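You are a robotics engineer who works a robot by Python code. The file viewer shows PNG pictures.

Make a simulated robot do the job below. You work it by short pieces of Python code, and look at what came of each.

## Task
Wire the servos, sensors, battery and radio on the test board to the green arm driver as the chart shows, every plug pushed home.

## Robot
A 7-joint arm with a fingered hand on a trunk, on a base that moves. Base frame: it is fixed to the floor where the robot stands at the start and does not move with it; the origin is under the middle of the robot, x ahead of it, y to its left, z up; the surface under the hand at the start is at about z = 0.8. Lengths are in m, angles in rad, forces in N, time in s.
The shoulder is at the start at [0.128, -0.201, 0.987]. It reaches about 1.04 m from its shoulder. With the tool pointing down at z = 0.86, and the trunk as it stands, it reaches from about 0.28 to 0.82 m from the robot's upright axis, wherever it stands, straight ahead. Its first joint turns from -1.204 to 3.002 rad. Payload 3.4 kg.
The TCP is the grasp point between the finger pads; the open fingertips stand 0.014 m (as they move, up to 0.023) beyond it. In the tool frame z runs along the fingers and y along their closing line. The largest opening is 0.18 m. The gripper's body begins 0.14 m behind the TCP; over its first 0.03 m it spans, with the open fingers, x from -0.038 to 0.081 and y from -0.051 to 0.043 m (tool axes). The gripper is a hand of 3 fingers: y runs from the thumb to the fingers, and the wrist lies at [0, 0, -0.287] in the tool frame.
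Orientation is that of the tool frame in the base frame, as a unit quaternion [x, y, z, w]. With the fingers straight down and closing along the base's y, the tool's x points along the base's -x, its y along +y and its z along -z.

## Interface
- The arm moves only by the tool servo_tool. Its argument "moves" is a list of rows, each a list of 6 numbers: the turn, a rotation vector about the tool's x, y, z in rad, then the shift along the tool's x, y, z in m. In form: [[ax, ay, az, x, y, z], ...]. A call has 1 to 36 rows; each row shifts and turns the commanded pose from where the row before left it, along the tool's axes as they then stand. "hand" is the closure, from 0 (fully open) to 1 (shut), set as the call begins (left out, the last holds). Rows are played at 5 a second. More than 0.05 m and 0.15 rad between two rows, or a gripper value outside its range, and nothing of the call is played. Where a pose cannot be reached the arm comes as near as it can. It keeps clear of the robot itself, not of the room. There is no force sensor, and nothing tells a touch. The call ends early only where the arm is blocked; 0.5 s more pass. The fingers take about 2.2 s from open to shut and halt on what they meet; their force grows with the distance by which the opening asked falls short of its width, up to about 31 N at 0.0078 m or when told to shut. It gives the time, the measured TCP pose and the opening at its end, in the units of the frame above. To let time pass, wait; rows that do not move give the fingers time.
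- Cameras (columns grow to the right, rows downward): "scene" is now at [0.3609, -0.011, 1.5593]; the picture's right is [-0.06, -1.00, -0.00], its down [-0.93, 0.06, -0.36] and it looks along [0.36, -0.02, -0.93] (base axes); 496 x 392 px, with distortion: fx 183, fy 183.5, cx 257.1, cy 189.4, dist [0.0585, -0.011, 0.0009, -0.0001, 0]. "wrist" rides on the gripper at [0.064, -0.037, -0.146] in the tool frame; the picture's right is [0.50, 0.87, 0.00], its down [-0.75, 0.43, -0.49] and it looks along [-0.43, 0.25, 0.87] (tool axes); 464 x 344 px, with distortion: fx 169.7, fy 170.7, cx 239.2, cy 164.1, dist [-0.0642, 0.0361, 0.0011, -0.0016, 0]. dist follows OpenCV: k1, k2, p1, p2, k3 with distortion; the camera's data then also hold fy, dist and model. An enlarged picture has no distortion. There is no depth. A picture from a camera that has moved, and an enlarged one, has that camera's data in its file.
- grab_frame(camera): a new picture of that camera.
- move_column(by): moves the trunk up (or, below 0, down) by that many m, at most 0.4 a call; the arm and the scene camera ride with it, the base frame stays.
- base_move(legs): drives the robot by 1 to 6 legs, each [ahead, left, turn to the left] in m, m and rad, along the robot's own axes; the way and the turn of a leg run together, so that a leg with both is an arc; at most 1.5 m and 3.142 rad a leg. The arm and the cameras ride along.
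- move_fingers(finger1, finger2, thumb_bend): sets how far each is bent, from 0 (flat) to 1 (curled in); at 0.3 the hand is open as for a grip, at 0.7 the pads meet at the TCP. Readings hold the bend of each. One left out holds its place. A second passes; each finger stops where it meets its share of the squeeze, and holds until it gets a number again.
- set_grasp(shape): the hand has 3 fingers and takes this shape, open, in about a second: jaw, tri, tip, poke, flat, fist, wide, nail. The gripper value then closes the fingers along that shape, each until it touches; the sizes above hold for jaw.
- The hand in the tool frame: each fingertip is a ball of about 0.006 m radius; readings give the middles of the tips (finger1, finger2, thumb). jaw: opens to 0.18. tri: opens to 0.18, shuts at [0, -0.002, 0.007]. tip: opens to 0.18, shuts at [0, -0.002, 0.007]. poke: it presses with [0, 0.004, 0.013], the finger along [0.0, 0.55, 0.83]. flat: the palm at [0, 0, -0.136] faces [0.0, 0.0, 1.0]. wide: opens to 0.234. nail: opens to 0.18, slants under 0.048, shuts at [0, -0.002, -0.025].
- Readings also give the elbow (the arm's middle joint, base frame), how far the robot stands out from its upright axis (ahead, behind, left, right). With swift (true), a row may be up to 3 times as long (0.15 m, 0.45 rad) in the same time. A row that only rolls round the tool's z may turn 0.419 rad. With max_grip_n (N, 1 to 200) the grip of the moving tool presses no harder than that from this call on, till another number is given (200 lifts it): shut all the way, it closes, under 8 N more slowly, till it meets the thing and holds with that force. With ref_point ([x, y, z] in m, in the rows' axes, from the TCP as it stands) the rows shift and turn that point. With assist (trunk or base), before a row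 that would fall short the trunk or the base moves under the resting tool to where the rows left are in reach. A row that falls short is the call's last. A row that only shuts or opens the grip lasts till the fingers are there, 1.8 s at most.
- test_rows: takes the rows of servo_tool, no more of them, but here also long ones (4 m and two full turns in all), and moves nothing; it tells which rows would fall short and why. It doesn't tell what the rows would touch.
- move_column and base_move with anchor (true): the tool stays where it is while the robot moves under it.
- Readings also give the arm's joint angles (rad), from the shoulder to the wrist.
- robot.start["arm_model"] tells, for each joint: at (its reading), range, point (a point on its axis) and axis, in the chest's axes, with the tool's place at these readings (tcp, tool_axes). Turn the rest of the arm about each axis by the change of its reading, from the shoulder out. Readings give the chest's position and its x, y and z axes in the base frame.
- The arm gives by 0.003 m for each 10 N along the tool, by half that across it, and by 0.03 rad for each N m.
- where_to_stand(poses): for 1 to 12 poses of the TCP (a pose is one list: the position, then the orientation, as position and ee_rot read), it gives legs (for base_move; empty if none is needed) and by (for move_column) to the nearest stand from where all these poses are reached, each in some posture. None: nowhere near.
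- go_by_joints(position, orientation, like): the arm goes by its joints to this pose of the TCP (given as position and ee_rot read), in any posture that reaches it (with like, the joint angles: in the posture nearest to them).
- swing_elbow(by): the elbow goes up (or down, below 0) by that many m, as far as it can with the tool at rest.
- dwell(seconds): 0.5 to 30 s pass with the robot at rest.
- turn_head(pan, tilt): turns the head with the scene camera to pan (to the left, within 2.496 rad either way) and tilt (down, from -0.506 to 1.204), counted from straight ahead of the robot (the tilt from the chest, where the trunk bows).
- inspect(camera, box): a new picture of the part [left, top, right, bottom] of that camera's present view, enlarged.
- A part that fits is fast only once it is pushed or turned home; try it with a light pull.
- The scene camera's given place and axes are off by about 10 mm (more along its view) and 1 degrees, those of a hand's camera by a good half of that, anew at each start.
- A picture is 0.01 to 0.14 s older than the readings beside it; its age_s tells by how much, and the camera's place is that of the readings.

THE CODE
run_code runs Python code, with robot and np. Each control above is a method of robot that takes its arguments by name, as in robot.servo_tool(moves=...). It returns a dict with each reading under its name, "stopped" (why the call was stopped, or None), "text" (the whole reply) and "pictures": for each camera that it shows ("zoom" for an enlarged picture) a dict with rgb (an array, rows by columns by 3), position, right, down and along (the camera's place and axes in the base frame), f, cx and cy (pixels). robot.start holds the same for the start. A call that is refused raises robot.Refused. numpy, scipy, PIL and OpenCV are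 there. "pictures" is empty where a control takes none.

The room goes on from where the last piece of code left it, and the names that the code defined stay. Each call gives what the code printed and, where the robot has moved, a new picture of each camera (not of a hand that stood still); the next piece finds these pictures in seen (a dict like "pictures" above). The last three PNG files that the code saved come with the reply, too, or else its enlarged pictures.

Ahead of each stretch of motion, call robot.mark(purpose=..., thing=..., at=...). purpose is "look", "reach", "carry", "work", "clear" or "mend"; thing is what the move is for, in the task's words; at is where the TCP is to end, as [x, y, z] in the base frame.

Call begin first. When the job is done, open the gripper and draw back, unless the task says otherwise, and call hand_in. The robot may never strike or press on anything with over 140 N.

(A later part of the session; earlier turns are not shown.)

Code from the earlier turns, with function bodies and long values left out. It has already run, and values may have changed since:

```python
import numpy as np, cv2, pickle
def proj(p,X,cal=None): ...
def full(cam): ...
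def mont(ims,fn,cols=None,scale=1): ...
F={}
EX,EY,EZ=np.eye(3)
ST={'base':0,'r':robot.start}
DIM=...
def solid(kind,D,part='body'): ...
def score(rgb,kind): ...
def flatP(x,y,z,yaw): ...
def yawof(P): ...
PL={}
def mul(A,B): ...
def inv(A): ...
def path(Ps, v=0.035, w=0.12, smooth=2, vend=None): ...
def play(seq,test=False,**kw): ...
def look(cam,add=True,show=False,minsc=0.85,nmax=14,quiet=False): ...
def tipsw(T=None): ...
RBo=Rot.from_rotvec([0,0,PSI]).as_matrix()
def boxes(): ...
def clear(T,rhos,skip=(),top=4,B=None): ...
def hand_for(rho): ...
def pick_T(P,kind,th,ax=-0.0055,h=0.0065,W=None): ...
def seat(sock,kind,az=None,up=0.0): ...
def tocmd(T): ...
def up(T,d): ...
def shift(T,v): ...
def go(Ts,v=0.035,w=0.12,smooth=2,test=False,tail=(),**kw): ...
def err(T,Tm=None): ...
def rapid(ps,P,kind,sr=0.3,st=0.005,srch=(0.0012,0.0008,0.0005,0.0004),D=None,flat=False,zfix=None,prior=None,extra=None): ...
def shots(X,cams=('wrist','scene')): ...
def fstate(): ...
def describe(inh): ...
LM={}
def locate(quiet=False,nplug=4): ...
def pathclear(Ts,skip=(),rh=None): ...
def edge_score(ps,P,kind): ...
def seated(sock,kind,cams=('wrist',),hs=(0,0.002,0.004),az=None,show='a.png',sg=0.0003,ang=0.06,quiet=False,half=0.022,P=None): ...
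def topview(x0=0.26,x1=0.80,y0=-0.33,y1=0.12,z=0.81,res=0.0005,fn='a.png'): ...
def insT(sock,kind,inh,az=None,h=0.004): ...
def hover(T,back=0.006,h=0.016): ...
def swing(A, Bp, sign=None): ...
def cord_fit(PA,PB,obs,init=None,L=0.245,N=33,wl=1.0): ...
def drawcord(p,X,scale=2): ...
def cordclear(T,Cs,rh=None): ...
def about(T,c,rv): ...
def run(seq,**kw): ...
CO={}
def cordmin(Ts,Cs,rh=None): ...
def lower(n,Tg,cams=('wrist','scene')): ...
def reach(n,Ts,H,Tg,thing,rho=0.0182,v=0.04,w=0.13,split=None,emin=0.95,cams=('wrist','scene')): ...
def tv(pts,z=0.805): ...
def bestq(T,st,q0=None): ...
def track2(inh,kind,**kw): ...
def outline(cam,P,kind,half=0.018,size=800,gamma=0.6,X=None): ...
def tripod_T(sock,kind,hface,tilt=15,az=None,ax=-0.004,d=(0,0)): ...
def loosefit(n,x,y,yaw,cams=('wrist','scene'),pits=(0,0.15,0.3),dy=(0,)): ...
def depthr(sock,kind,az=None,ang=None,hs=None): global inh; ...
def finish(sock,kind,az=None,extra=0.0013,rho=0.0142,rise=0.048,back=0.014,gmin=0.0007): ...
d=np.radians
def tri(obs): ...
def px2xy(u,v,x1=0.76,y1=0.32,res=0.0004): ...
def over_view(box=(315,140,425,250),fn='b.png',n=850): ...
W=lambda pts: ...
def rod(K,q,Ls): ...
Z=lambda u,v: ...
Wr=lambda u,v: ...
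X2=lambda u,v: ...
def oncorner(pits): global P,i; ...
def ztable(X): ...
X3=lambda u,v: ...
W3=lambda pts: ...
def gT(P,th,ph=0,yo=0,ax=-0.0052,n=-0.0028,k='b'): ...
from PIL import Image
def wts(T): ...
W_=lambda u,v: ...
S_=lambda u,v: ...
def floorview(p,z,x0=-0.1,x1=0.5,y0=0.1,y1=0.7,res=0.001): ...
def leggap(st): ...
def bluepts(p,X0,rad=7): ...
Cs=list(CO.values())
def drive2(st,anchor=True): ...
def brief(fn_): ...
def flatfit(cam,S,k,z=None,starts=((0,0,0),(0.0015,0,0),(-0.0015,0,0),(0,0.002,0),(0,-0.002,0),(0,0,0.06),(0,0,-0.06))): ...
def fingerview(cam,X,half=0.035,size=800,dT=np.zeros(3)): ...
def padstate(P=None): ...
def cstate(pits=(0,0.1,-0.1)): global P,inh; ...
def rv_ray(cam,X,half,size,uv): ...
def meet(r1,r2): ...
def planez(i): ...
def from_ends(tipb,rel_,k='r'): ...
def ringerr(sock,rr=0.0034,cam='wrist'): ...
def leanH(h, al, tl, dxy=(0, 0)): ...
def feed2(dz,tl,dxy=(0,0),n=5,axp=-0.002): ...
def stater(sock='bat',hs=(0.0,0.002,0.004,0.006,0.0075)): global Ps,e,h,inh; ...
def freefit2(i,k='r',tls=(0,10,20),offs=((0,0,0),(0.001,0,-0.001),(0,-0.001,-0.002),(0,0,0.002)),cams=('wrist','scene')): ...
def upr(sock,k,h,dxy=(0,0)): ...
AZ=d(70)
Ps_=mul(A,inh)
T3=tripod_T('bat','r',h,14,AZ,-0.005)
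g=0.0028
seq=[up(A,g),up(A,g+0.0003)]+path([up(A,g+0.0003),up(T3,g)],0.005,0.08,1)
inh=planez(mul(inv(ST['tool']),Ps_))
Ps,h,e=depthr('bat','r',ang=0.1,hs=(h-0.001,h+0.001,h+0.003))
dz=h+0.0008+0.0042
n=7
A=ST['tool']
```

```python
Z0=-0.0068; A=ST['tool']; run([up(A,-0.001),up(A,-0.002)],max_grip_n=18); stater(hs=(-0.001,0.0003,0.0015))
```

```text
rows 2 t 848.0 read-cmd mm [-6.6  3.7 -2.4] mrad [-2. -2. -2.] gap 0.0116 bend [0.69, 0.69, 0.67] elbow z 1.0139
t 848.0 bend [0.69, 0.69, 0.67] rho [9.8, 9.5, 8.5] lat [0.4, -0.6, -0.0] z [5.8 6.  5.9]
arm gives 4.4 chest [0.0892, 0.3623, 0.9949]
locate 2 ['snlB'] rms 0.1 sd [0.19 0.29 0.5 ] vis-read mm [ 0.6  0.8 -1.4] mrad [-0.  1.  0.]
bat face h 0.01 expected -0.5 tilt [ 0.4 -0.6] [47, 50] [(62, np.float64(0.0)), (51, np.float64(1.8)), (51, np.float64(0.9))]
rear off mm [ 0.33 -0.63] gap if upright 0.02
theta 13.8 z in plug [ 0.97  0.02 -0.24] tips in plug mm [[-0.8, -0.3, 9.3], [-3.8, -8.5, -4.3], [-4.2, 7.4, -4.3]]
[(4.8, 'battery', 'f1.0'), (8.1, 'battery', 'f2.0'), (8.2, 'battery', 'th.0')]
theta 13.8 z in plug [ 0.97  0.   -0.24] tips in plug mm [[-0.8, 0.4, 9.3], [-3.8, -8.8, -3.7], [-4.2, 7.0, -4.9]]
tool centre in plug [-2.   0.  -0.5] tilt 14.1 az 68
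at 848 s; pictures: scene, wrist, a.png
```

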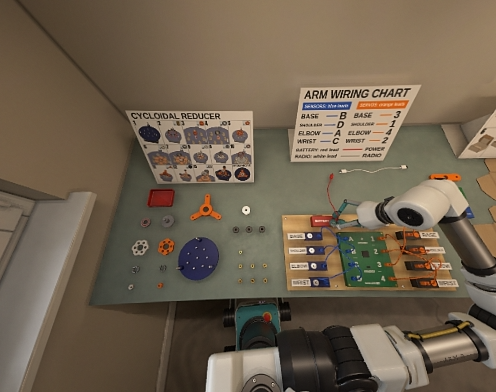

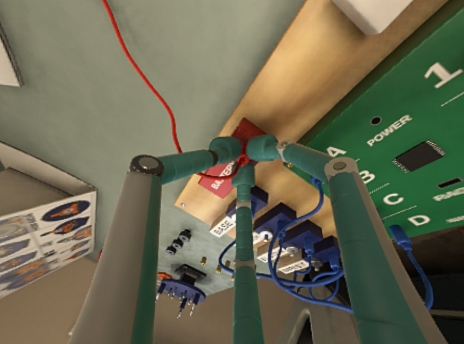

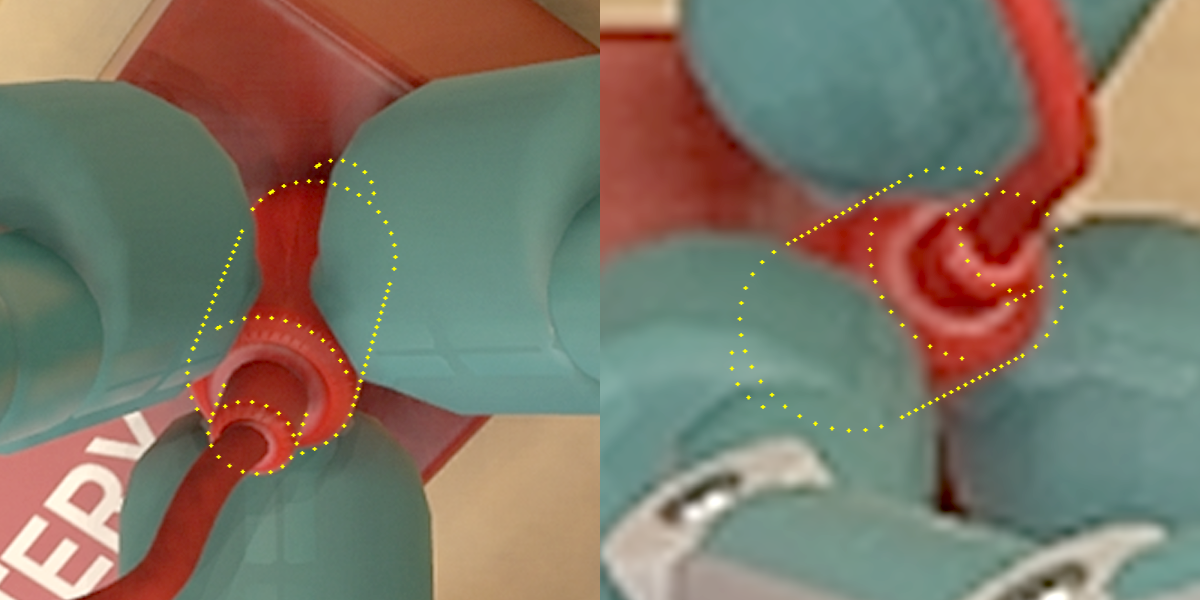

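```python
ok=finish('bat','r',az=AZ,back=0.016,rise=0.05); print(ok,ST['r']['joint angles']); over_view((290,150,410,260),'b.png',900)
```

```text
rows 1 t 848.3 read-cmd mm [-6.6  3.9 -1.2] mrad [-5. -2. -2.] gap 0.0117 bend [0.69, 0.69, 0.67] elbow z 1.0139
extra give 1.2
rows 4 t 849.6 read-cmd mm [-6.3  4.6 -7. ] mrad [-6. -1. -2.] gap 0.0097 bend [0.68, 0.68, 0.68] elbow z 1.0156
t 849.6 bend [0.68, 0.68, 0.68] rho [11.1, 10.0, 10.0] lat [0.5, 0.2, 0.7] z [6.8 6.9 6.5]
rows 7 t 852.2 read-cmd mm [-6.3  4.9 -8. ] mrad [-5. -2. -2.] gap 0.0185 bend [0.66, 0.66, 0.66] elbow z 1.0261
locate 2 ['snlB'] rms 0.14 sd [0.39 0.37 0.6 ] vis-read mm [-0.1  1.6 -0.6] mrad [4. 1. 0.]
bat seated: face h mm 4.18 off [0.07 0.01] tilt/yaw [0.3 0.4 0.1] [46] scores [(24, np.float64(4.2)), (23, np.float64(3.7)), (23, np.float64(4.2))]
bat seated: face h mm 2.82 off [-0.08  0.19] tilt/yaw [-1.3  0.3  0.1] [45, 62] scores [(52, np.float64(2.8)), (52, np.float64(2.9)), (52, np.float64(2.8))]
True [-0.298, 1.649, 1.175, 1.957, -1.19, 1.792, 0.543]
at 852 s; pictures: scene, wrist, a.png, b.png
```

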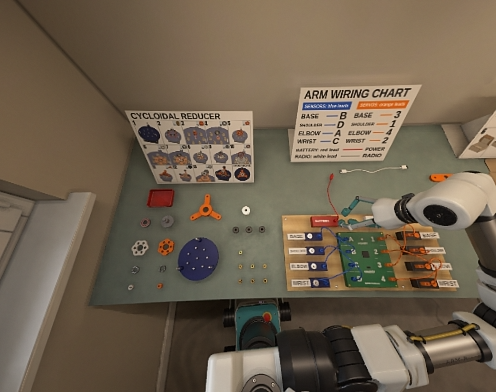

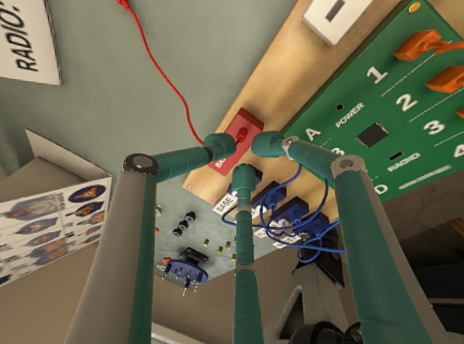

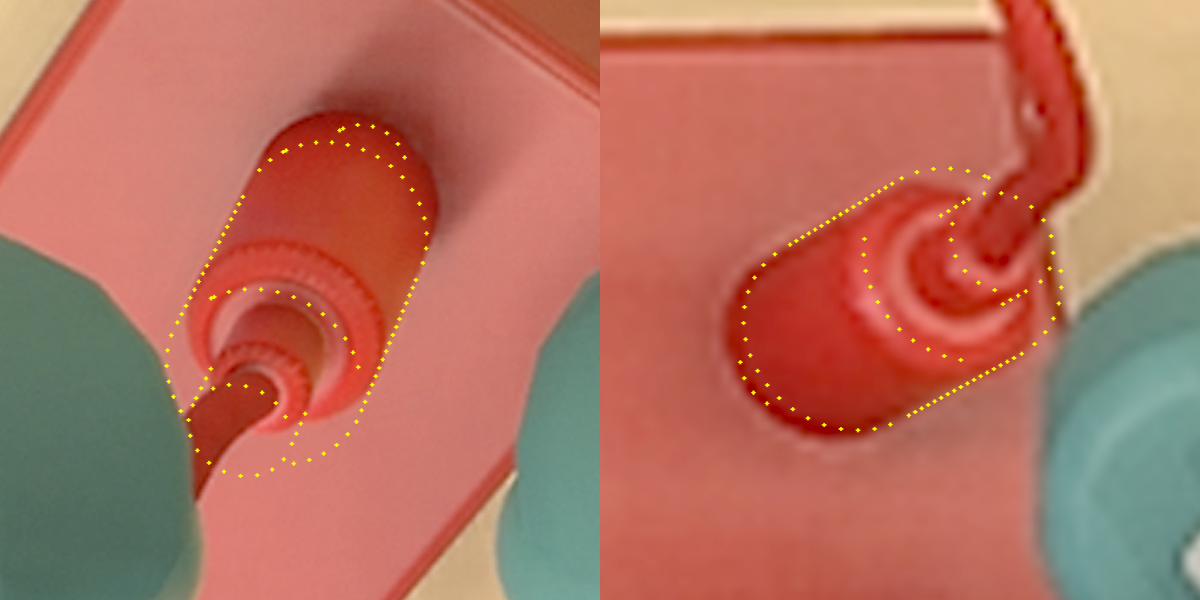

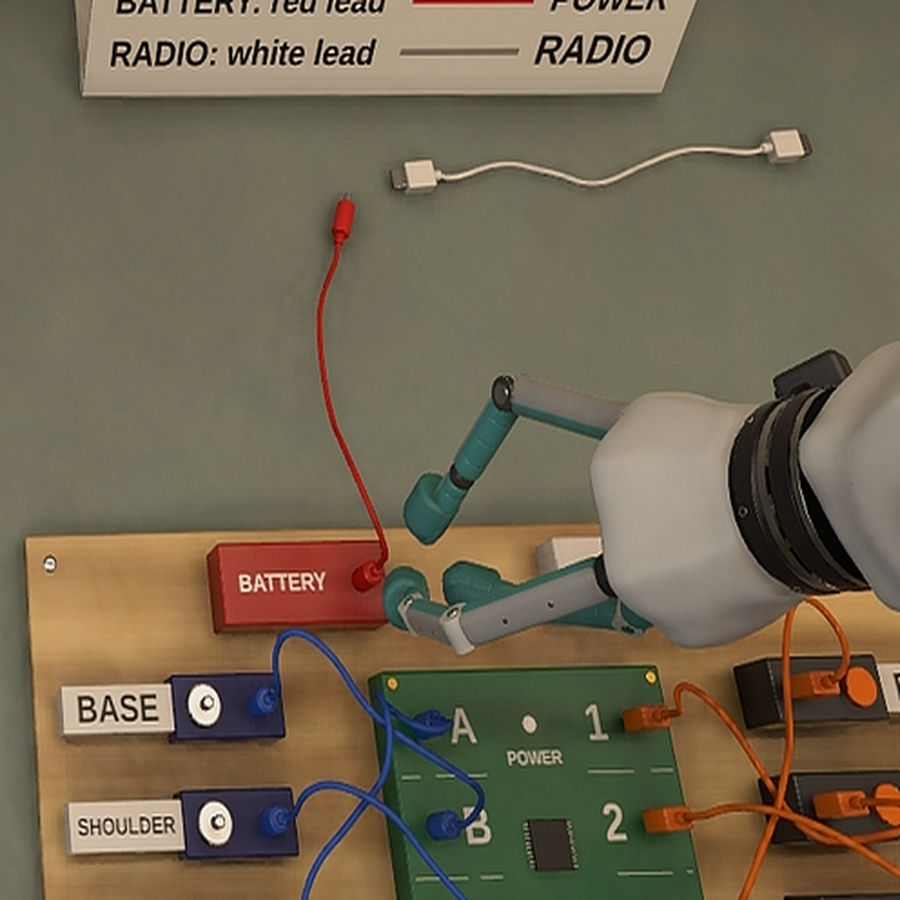

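```python
_score=score
def score(rgb,kind):
    if kind=='r' and ST.get('redred'):
        f_=cv2.GaussianBlur(rgb.astype(np.float32),(0,0),0.7); return np.clip(((f_[...,0]-f_[...,1])/(f_.sum(2)+25)-ST['redred'])/0.1,0,1)
    return _score(rgb,kind)
S=seat('bat','r',AZ,0); ps=shots(S[0]); ST['parts']=(0,2)
for p in ps:
    q=proj(p,np.array([S[0],F['bat']+RBo@[0.012,0.008,0],F['bat']+RBo@[-0.012,-0.004,0]])).round().astype(int); c=p['rgb'][q[:,1],q[:,0]].astype(float); print(c.tolist(),((c[:,0]-c[:,1])/(c.sum(1)+25)).round(2))
ST['redred']=0.27; Ps,h=seated('bat','r',cams=('wrist','scene'),hs=(-0.001,0,0.001),az=AZ,show=None); ST['redred']=None
mont([outline(c,seat('bat','r',AZ,-0.0008),'r',0.018,600) for c in ('wrist','scene')],'a.png')
```

```text
[[143.0, 32.0, 23.0], [164.0, 71.0, 61.0], [150.0, 64.0, 55.0]] [0.5  0.29 0.29]
[[161.0, 44.0, 39.0], [142.0, 50.0, 40.0], [133.0, 51.0, 41.0]] [0.43 0.36 0.33]
bat seated: face h mm -0.22 off [ 0.19 -0.57] tilt/yaw [-0.2  0.2 -0.1] [123, 89] scores [(158, np.float64(-0.2)), (158, np.float64(-0.2)), (158, np.float64(-0.2))]
at 852 s; pictures: a.png
```

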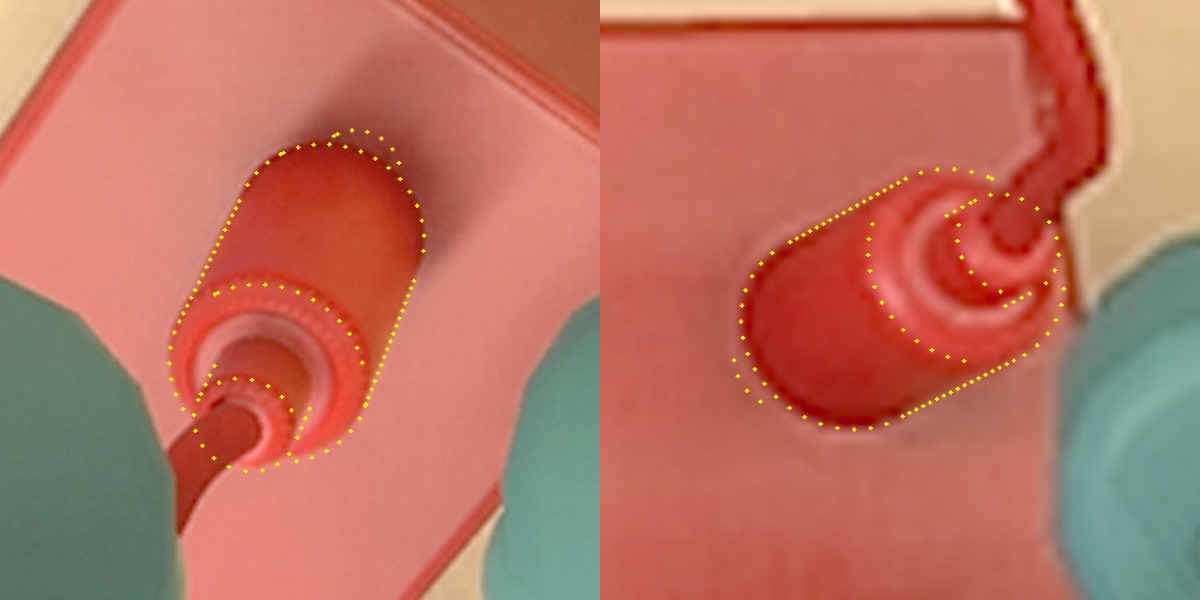

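```python
ST['parts']=(0,1,2)
PL['w1L']=flatfit('scene',flatP(0.749,0.040,0.805,1.74),'w',0.805); PL['w1R']=flatfit('scene',flatP(0.793,-0.2225,0.805,-1.40),'w',0.805)
ims=[outline('scene',PL[n],'w',0.026,600,gamma=1.0) for n in ('w1L','w1R')]
im=topview(x0=0.46,x1=0.84,y0=-0.28,y1=0.22,z=0.806,res=0.0005,fn='c.png')
mont(ims,'b.png')
```

```text
scene 0.805 [0.749  0.0393 0.805 ] 1.763 [133, 133, 133, 131, 131, 131, 96] [205]
scene 0.805 [ 0.7934 -0.2233  0.805 ] -1.387 [139, 138, 138, 138, 138, 138, 136] [220]
at 852 s; pictures: c.png, b.png
```

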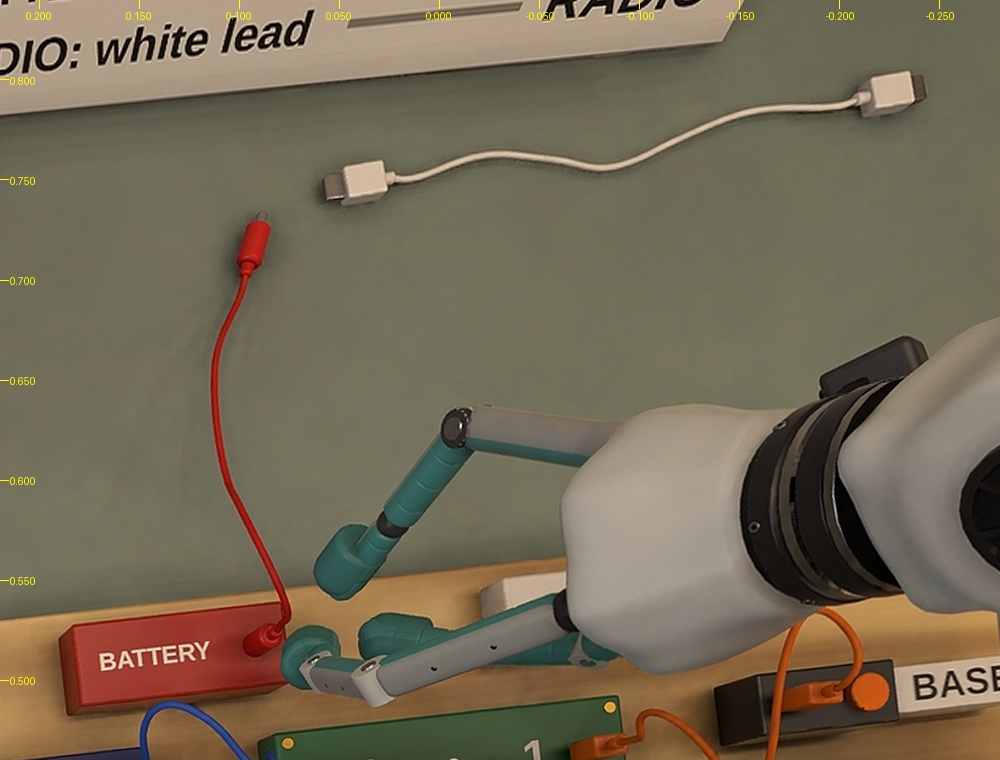

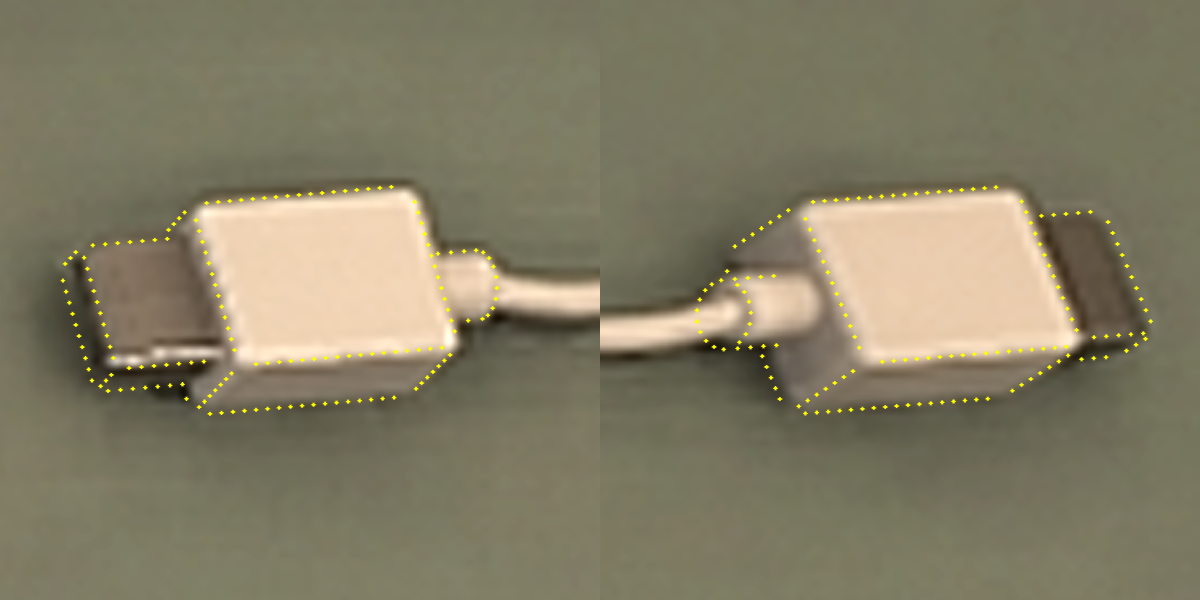

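```python
P=loosefit('r1R',0.718,0.093,-0.25,cams=('wrist','scene'),pits=(0.1,0.25))
pW=full('wrist'); FS=full('scene')
obs=[tv([(0.685,0.103),(0.66,0.111),(0.635,0.112),(0.60,0.105),(0.57,0.09),(0.55,0.08),(0.535,0.075)],0.806),(pW,[(135,14),(143,35),(155,62),(172,84),(186,102),(190,122),(197,138)])]
X=cord_fit(seat('bat','r'),PL['r1R'],obs,init=[(0.53,0.11,0.89),(0.60,0.125,0.87),(0.66,0.12,0.835)],wl=0.3); CO['r1']=X; print(X[::4].round(3).tolist(),np.linalg.norm(np.diff(X,axis=0),axis=1).sum())
Image.fromarray(drawcord(pW,X,2)).save('b.png'); Cs=list(CO.values())
r=ST['r']; cur=tuple(r['robot x, y, heading']); ch=(np.array(r['chest position']),np.array(r['chest axes']).T)
Tw=pick_T(PL['w1L'],'w',d(52),ax=-0.0058,h=0.0068); H=hover(Tw,0.005,0.017); A=ST['tool']; f,an,ro=swing(A,H,1); print(A[0],np.degrees([an,ro]),clear(Tw,[0.0185]*3,top=4))
Ts=[(np.array([0.535,0.06,0.925]),f(0.15,0.1)),(np.array([0.63,0.025,0.915]),f(0.5,0.5)),(np.array([0.715,0.02,0.875]),f(0.9,0.92)),(H[0]+[-0.002,-0.003,0.015],H[1]),H]
print(cordmin(Ts,Cs,[0.0185]*3), pathclear(Ts,rh=[0.0185]*3)); print(go(Ts+[Tw],v=0.04,w=0.13,test=True)); print(bestq(Tw,cur))
```

```text
r1R [0.7166 0.0938 0.8069] yaw -0.303 pitch -4.6 [54, 162] [159, 157]
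[[0.51, 0.106, 0.864], [0.522, 0.113, 0.888], [0.549, 0.125, 0.886], [0.57, 0.124, 0.865], [0.592, 0.121, 0.845], [0.62, 0.122, 0.834], [0.648, 0.119, 0.825], [0.674, 0.109, 0.814], [0.701, 0.099, 0.808]] 0.23992283194944136
[0.5038 0.091  0.9088] [ 27.0192 151.6798] [(0.1, 'table', 'f2.0'), (2.2, 'w1L', 'f2.0'), (8.0, 'chart', 'f2.30'), (33.5, 'r1R', 'f1.0')]
(20.8, 'th.0', 0) (((9.5, 'w1L', 'f2.0'), 39), 40)
every row is in reach
(np.float64(0.2845350906760114), array([-0.8635,  2.2144,  0.7165,  0.642 , -0.385 ,  1.7017,  2.1675]), array([ 0.4279, -0.0772,  1.047 ]))
at 852 s; pictures: scene, wrist, a.png, b.png
```

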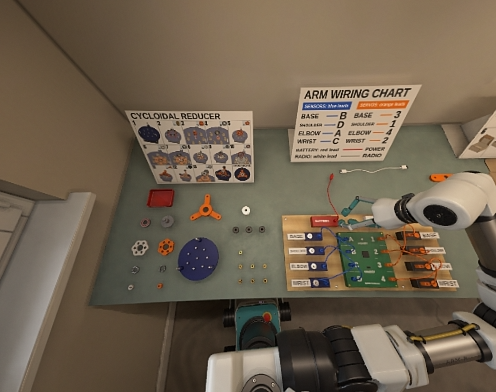

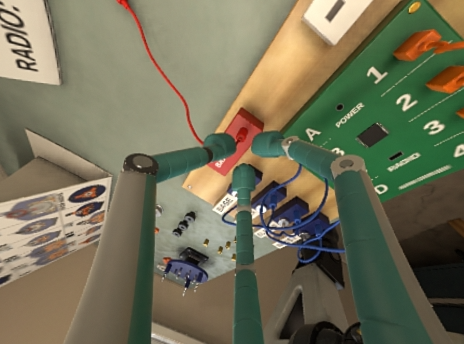

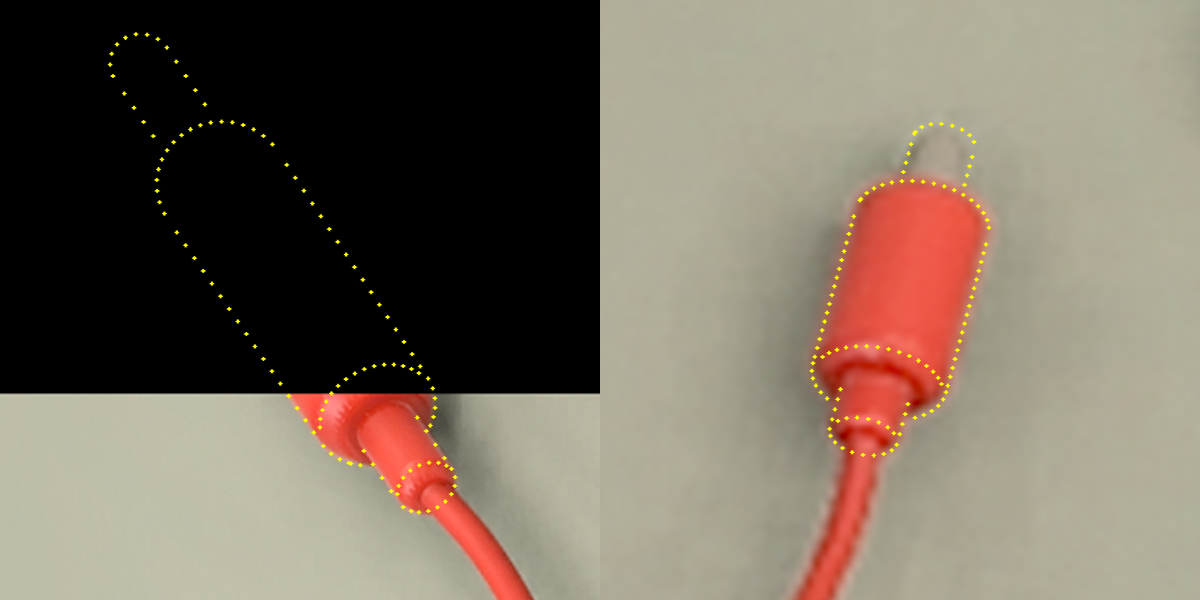

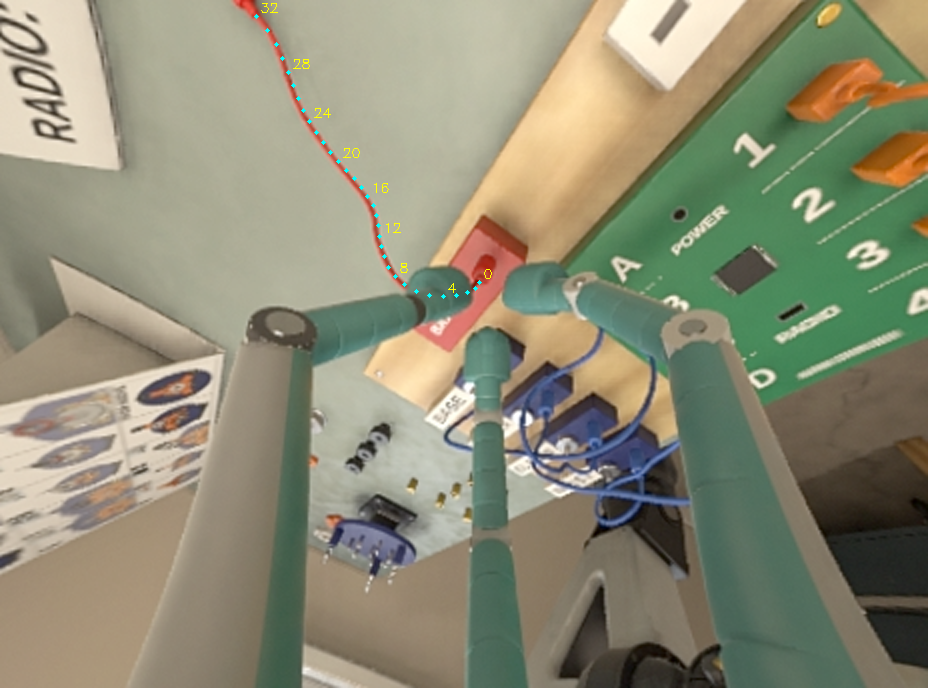

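```python
c,R,hh=boxes()['chart']; print(R.round(3),hh)
for k in ('ch2','ch3','ch4','ch5'):
    v=LM[k]; X_=v['X'] if isinstance(v,dict) and 'X' in v else v
    print(k,(list(v.keys()) if isinstance(v,dict) else [np.shape(x) for x in v]))
    try: print(((np.array(X_ if isinstance(v,dict) else v[0])-c)@R).round(4))
    except Exception as e_: print(e_)
for xy in ((0.7835,0.21),(0.8175,-0.14)): print(((np.r_[xy,0.80]-c)@R).round(4))
```

```text
[[ 0.459 -0.113 -0.881]
 [ 0.052  0.994 -0.1  ]
 [ 0.887  0.     0.462]] [0.16  0.215 0.01 ]
ch2 ['X', 'ex', 'ey', 'hx', 'hy', 'res', 'tpl']
[-0.1235  0.0782  0.0091]
ch3 ['X', 'ex', 'ey', 'hx', 'hy', 'res', 'tpl']
[-0.1232  0.0283  0.0097]
ch4 ['X', 'ex', 'ey', 'hx', 'hy', 'res', 'tpl']
[-0.1247 -0.1391  0.0112]
ch5 ['X', 'ex', 'ey', 'hx', 'hy', 'res', 'tpl']
[-0.093  -0.1458  0.01  ]
[-0.1554  0.1389  0.0077]
[-0.158  -0.2127  0.0128]
at 852 s; pictures: none, as the robot has not moved
```

```python
def pickw(P,yo=-4,ax=-0.0058,h=0.0068,th=52):
    T=pick_T(P,'w',d(th),ax=ax,h=h); return about(T,P[0]+P[1][:,0]*ax,EZ*d(yo))
Tw=pickw(PL['w1L']); H=hover(Tw,0.005,0.017); f,an,ro=swing(A,H,1); print(clear(Tw,[0.0185]*3,top=4))
Ts=[(np.array([0.535,0.06,0.925]),f(0.15,0.1)),(np.array([0.63,0.025,0.915]),f(0.5,0.5)),(np.array([0.712,0.02,0.875]),f(0.9,0.95)),(H[0]+[-0.003,-0.003,0.015],H[1]),H]
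t_=go(Ts+[Tw],v=0.04,w=0.13,test=True); print(t_,pathclear(Ts,rh=[0.0185]*3,skip=('w1L',)))
if t_.startswith('every'):
    reach('w1L',Ts,H,Tw,'plug of the white radio lead',rho=0.0185); print(ST['r']['joint angles'],ST['r']['elbow'])
    mont([outline(c,PL['w1L'],'w',0.026,650,gamma=0.9) for c in ('wrist','scene')],'a.png')
```

```text
[(0.1, 'table', 'f2.0'), (2.1, 'w1L', 'f2.0'), (12.0, 'chart', 'f2.30'), (34.2, 'r1R', 'f1.0')]
every row is in reach (((17.1, 'table', 'f2.0'), 41), 42)
rows 24 t 857.5 read-cmd mm [-3.   3.2 -7.6] mrad [-5. 10.  3.] gap 0.0275 bend [0.64, 0.64, 0.64] elbow z 1.0483
locate 0 ['ch5', 'ch4', 'r1R'] rms 0.28 sd [0.67 0.7  0.39] vis-read mm [-1.   1.1 -0.2] mrad [-1. -3. -0.]
tool-aim mm [ 2.45 -2.16  0.81] mrad [-7.  5.  3.]
t 857.5 bend [0.64, 0.64, 0.64] rho [19.1, 19.7, 20.0] lat [-0.4, -0.2, -0.1] z [6.9 6.6 6.9]
w1L moved [ 0.5 -0.3 -0.8] yaw 1.722 pitch -1.7 roll -3.3 [161, 187] 228
tips in plug mm [[7.2, -4.1, 37.0], [-15.8, -19.9, 17.8], [-15.0, 14.5, 19.6]]
[-0.88, 2.154, 0.944, 0.675, -0.569, 1.71, 2.302] [0.417, -0.0884, 1.0483]
at 858 s; pictures: scene, wrist, a.png
```

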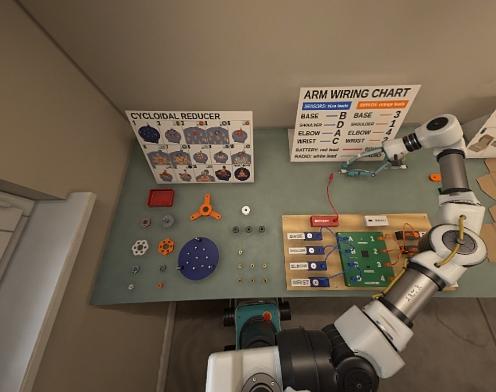

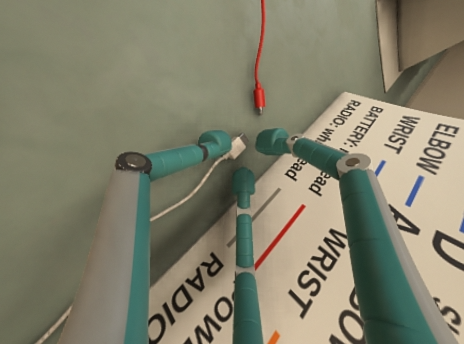

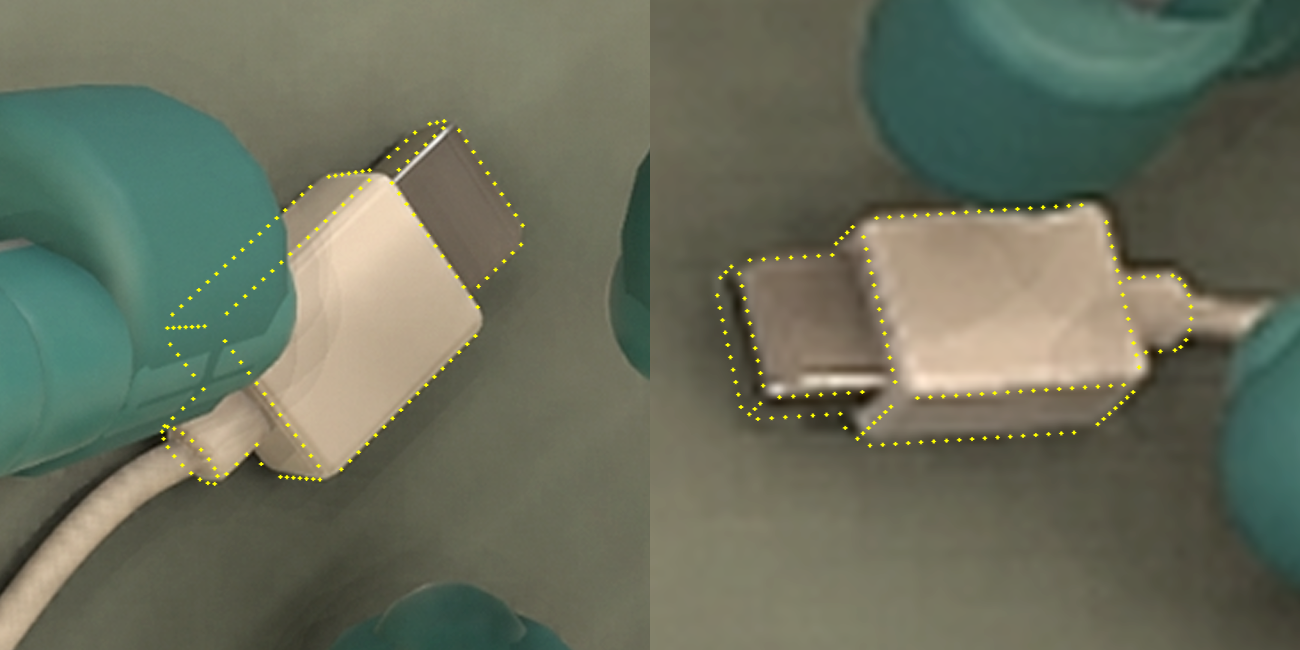

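```python
ST['parts']=(0,1,2); Pf=flatfit(('wrist','scene'),PL['w1L'],'w'); PL['w1L']=flatP(Pf[0][0],Pf[0][1],0.805,yawof(Pf))
Tw=up(pickw(PL['w1L'],yo=-2.5),0.5*(Pf[0][2]-0.805)); print(clear(Tw,[0.0195]*3,top=4)); Z0=ST['err'][0][2]
q=lower('w1L',Tw); print('give',round((ST['err'][0][2]-Z0)*1e3,1)); mont([outline(c,PL['w1L'],'w',0.026,650,gamma=0.9) for c in ('wrist','scene')],'a.png')
```

```text
('wrist', 'scene') None [0.7494 0.0391 0.8042] 1.734 [219, 218, 218, 218, 217, 217, 217] [157, 186]
[(-0.6, 'table', 'f2.0'), (3.0, 'w1L', 'f2.0'), (11.3, 'chart', 'f2.30'), (34.0, 'r1R', 'f1.0')]
rows 6 t 859.3 read-cmd mm [-6.2  2.8 -5.4] mrad [-1.  6.  2.] gap 0.0256 bend [0.64, 0.64, 0.64] elbow z 1.0419
locate 0 ['ch4', 'r1R'] rms 0.03 sd [0.66 0.74 0.41] vis-read mm [ 0.3  1.3 -0.5] mrad [-0. -1. -1.]
tool-aim mm [-1.94 -0.19  1.93] mrad [ 5. -2. -2.]
t 859.3 bend [0.64, 0.64, 0.64] rho [19.1, 19.7, 18.0] lat [-0.4, -0.2, -0.7] z [6.9 6.6 7.2]
w1L moved [ 0.2  0.1 -1. ] yaw 1.723 pitch -1.5 roll -4.0 [220, 132] 217
tips in plug mm [[14.8, 0.3, 21.5], [-8.2, -15.2, 2.2], [-6.6, 17.1, 4.0]]
tips over table [25.1  7.5  7. ]
give 2.2
at 859 s; pictures: scene, wrist, a.png
```

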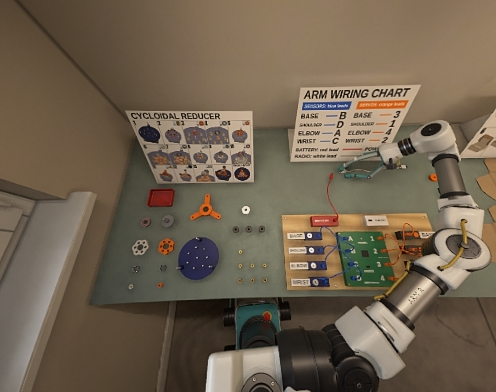

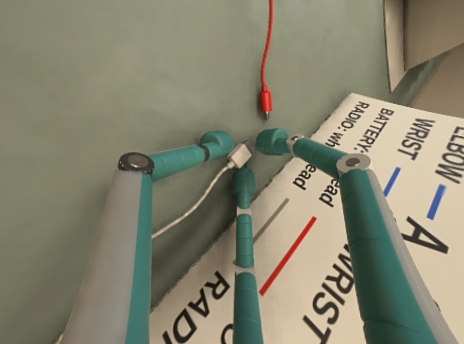

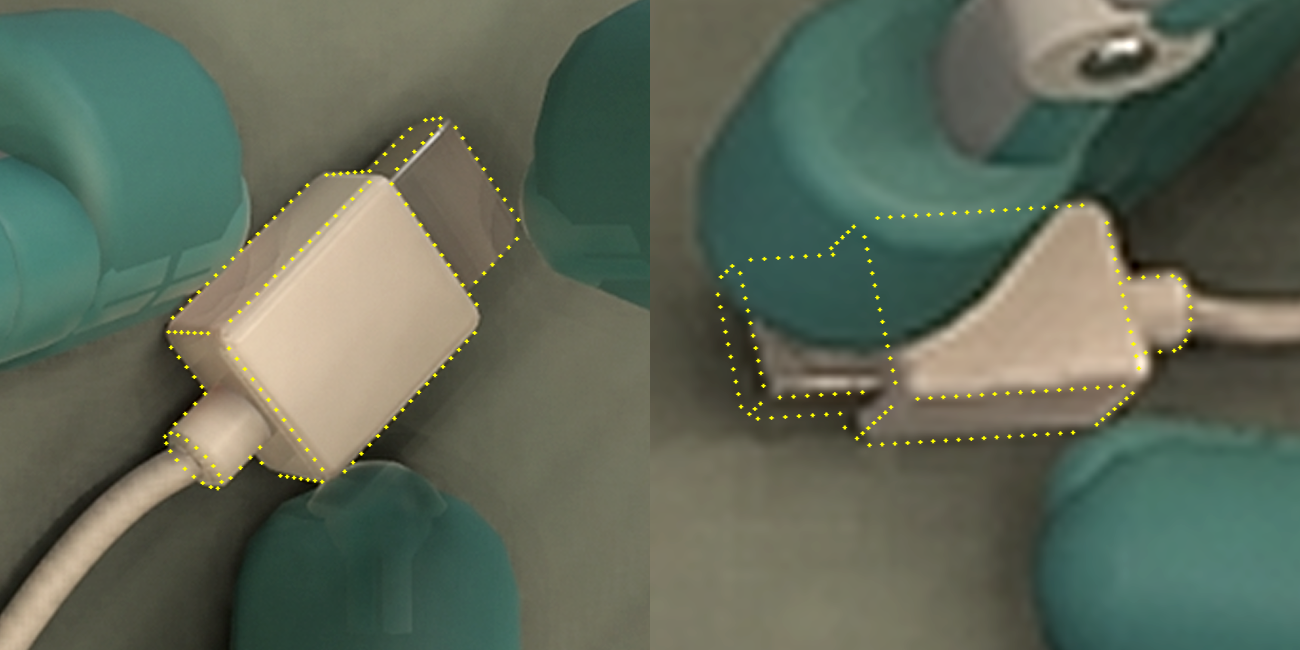

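```python
S=flatP(*PL['w1L'][0],yawof(PL['w1L'])); ps=shots(S[0]); ST['parts']=(0,1,2)
for p in ps: p.pop('occ',None)
exf=lambda Q:np.r_[np.full(16,Q[1][2,0]/0.002/4),np.full(16,Q[1][2,1]/0.002/4)]
def sc_():
    Pc,info,E=rapid(ps,S,'w',sr=0.2,st=0.01,srch=(0.0012,0.0008,0.0005,0.0004),extra=exf); return edge_score(ps,Pc,'w'),Pc
print(DIM['w'],sc_()[0])
for it in range(2):
    for k,steps in (('W',(-0.0006,-0.0003,0,0.0003,0.0006)),('T',(-0.0008,-0.0004,0,0.0004,0.0008)),('L',(-0.0004,-0.0002,0,0.0002,0.0004)),('tl',(-0.0004,-0.0002,0,0.0002,0.0004)),('tw',(-0.0004,-0.0002,0,0.0002,0.0004)),('tt',(-0.0004,0,0.0004))):
        v0=DIM['w'][k]; o=[]
        for s_ in steps: DIM['w'][k]=v0+s_; o.append((sc_()[0],v0+s_))
        DIM['w'][k]=round(max(o)[1],5)
    s_,Pc=sc_(); print(DIM['w'],round(s_),Pc[0])
PL['w1L']=flatP(*Pc[0],yawof(Pc)); print(((tipsw()-Pc[0])@PL['w1L'][1]*1e3).round(1))
mont([outline(c,PL['w1L'],'w',0.022,650,gamma=0.9) for c in ('wrist','scene')],'a.png')
```

```text
{'L': 0.0198, 'W': 0.016, 'T': 0.01, 'tl': 0.009, 'tw': 0.012, 'tt': 0.0045} 215.12450491788903
{'L': 0.0198, 'W': 0.0157, 'T': 0.01, 'tl': 0.0088, 'tw': 0.0122, 'tt': 0.0045} 242 [0.7496 0.0392 0.8041]
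{'L': 0.0198, 'W': 0.0157, 'T': 0.01, 'tl': 0.0088, 'tw': 0.0122, 'tt': 0.0045} 242 [0.7496 0.0392 0.8041]
[[ 15.4   1.6  20.9]
 [ -8.3 -14.9   3.3]
 [ -6.3  17.4   2.9]]
at 859 s; pictures: a.png
```

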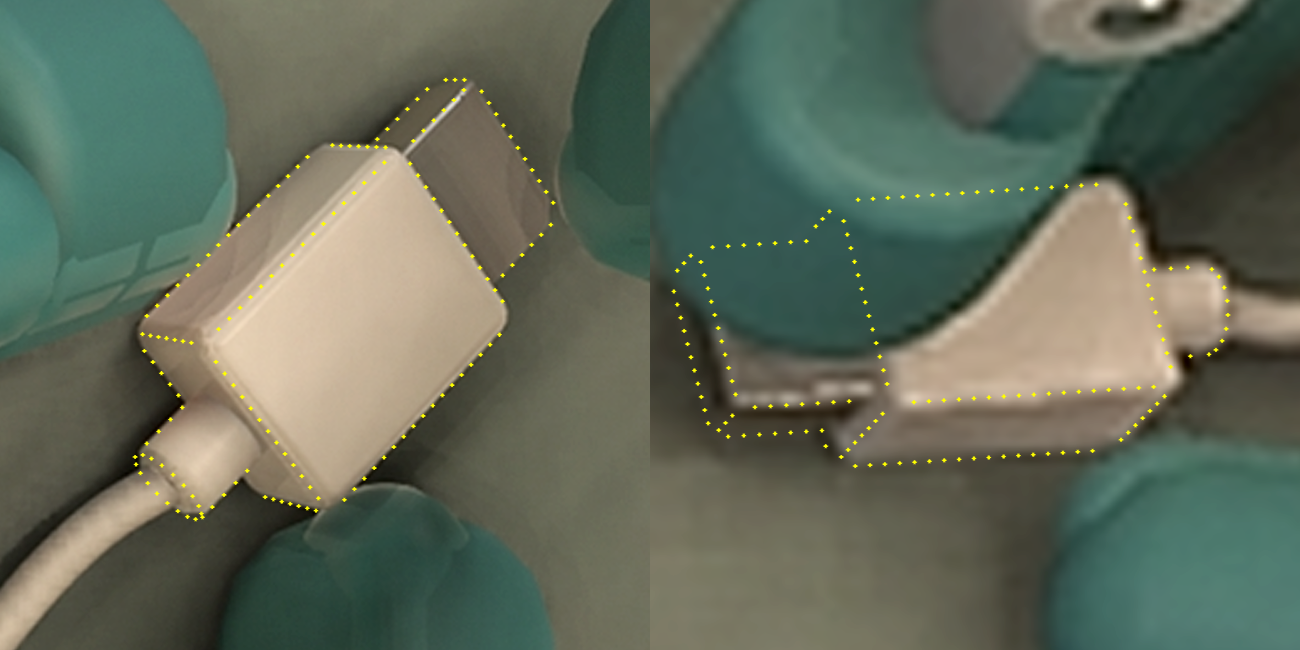

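```python
DIM['w'].update(tw=0.012,tl=0.0089)
P=PL['w1L']; play([shift(ST['cmd'],P[1]@np.array([0.0,-0.0008,-0.0003]))],hand=hand_for(0.0115),max_grip_n=7); fstate(); locate(); look('scene',add=False,quiet=True); PL.pop('w1L'); ST['was']=P
tp=tipsw(); print('pinch dist',round(np.linalg.norm(tp[1]-tp[2])*1e3,1),'tips h',((tp[:,2]-0.8)*1e3).round(1)); ST['parts']=(0,1,2)
inh=track2(mul(inv(ST['tool']),P),'w',sd=0.003,ds=(-0.0015,0,0.0015)); describe(inh); Q=mul(ST['tool'],inh); print('lowest mm',round(((solid('w',DIM['w'])@Q[1].T+Q[0])[:,2].min()-0.8)*1e3,1))
mont([outline(c,Q,'w',0.024,650,gamma=0.9) for c in ('wrist','scene')],'a.png')
```

```text
rows 1 t 860.7 read-cmd mm [-4.6  3.2 -6.7] mrad [-2.  5.  1.] gap 0.0171 bend [0.69, 0.66, 0.67] elbow z 1.0426
t 860.7 bend [0.69, 0.66, 0.67] rho [9.8, 15.8, 13.0] lat [0.7, -0.7, -0.3] z [4.  6.9 7. ]
locate 0 ['ch4', 'ch2', 'r1R'] rms 0.5 sd [0.63 0.59 0.37] vis-read mm [-0.1  1.9 -1.1] mrad [-1. -1. -3.]
pinch dist 25.1 tips h [19.3  6.5  6.6]
inh [65, 80] scores [(109, np.float64(-0.1)), (107, np.float64(-0.1)), (106, np.float64(-0.1)), (106, np.float64(-0.1)), (97, np.float64(1.1)), (88, np.float64(1.2))] moved mm [ 0.8 -1.6  1.2] deg [-6.1 -6.3  2. ]
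theta 58.2 z in plug [ 0.53  0.03 -0.85] tips in plug mm [[7.7, -1.5, 13.1], [-6.4, -12.4, 0.6], [-3.6, 12.5, 3.1]]
lowest mm -1.4
at 861 s; pictures: scene, wrist, a.png
```

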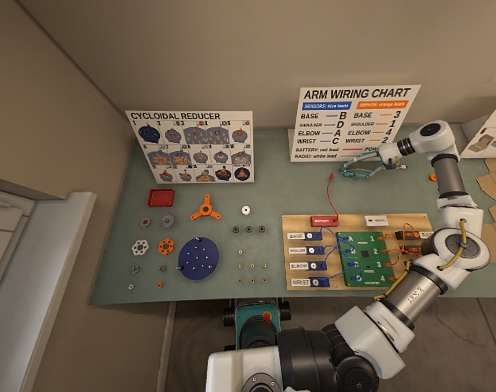

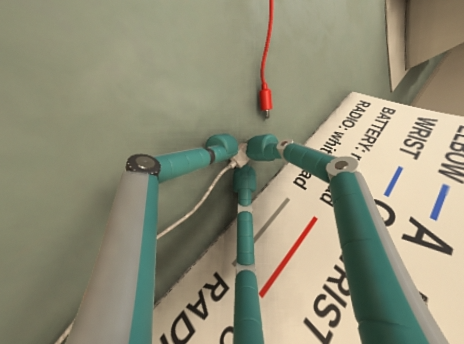

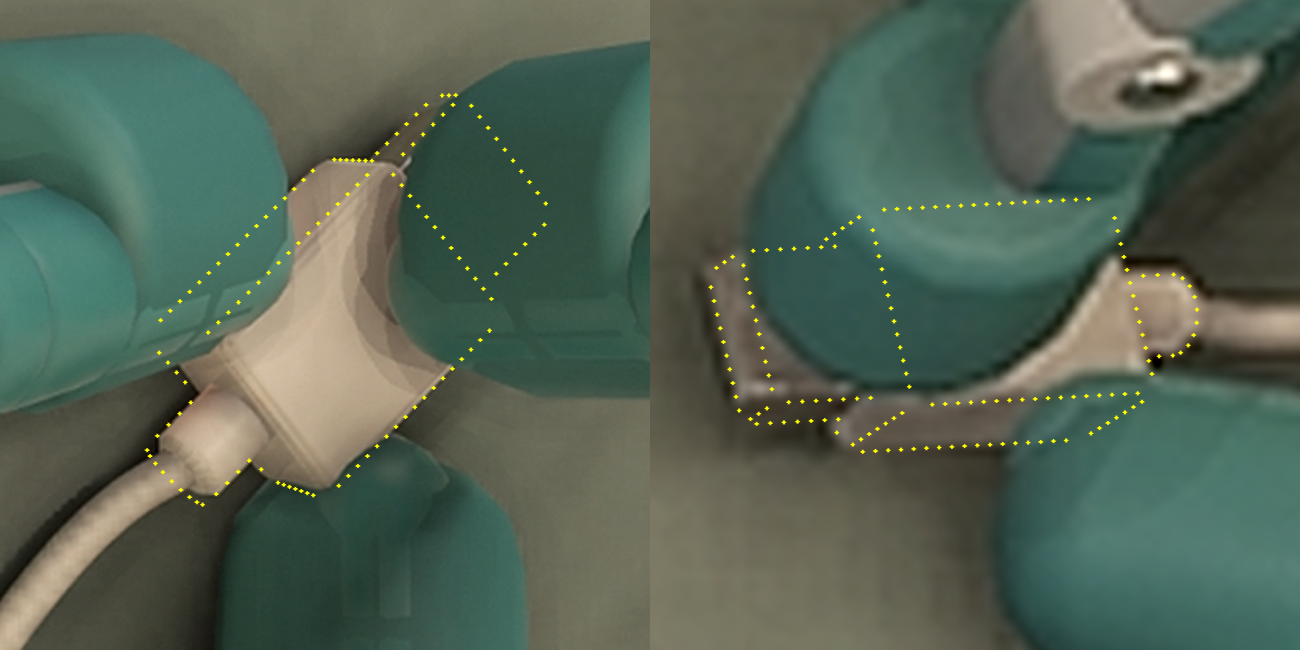

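```python
inh=mul(inv(ST['tool']),shift(P,P[1]@np.array([0,-0.001,0])))
robot.mark(purpose='carry',thing='plug of the white lead to the radio',at=[float(x) for x in insT('rad','w',inh)[0]])
A=ST['tool']; go([up(A,0.007),shift(A,[-0.01,-0.001,0.03])],v=0.009,w=0.06); fstate(); locate(); look('scene',add=False,quiet=True); ST['parts']=(0,1,2)
inh=track2(inh,'w',sd=0.002,ds=(-0.0015,0,0.0015)); tp=tipsw(); print('pinch',round(np.linalg.norm(tp[1]-tp[2])*1e3,1),end=' '); describe(inh); Q=mul(ST['tool'],inh)
mont([outline(c,Q,'w',0.024,650,gamma=0.9) for c in ('wrist','scene')],'a.png')
```

```text
rows 6 t 862.4 read-cmd mm [-4.2  4.  -7.3] mrad [-3.  7.  2.] gap 0.0168 bend [0.69, 0.66, 0.67] elbow z 1.0543
t 862.4 bend [0.69, 0.66, 0.67] rho [9.8, 16.7, 13.0] lat [0.7, 0.1, -0.3] z [4.  6.8 7. ]
locate 0 ['ch5', 'ch4', 'ch3', 'r1R'] rms 0.46 sd [0.61 0.7  0.42] vis-read mm [ 0.2  1.3 -0.8] mrad [ 0. -2. -2.]
inh [106, 101] scores [(133, np.float64(0.6)), (129, np.float64(0.6)), (129, np.float64(0.8)), (128, np.float64(0.6)), (128, np.float64(0.6)), (127, np.float64(0.6))] moved mm [ 1.2 -0.6  0.1] deg [-4.7 -2.2 -1.4]
pinch 25.5 theta 54.2 z in plug [ 0.59  0.05 -0.81] tips in plug mm [[6.4, -0.8, 14.8], [-7.1, -13.0, 0.9], [-4.9, 12.3, 3.7]]
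at 862 s; pictures: scene, wrist, a.png
```

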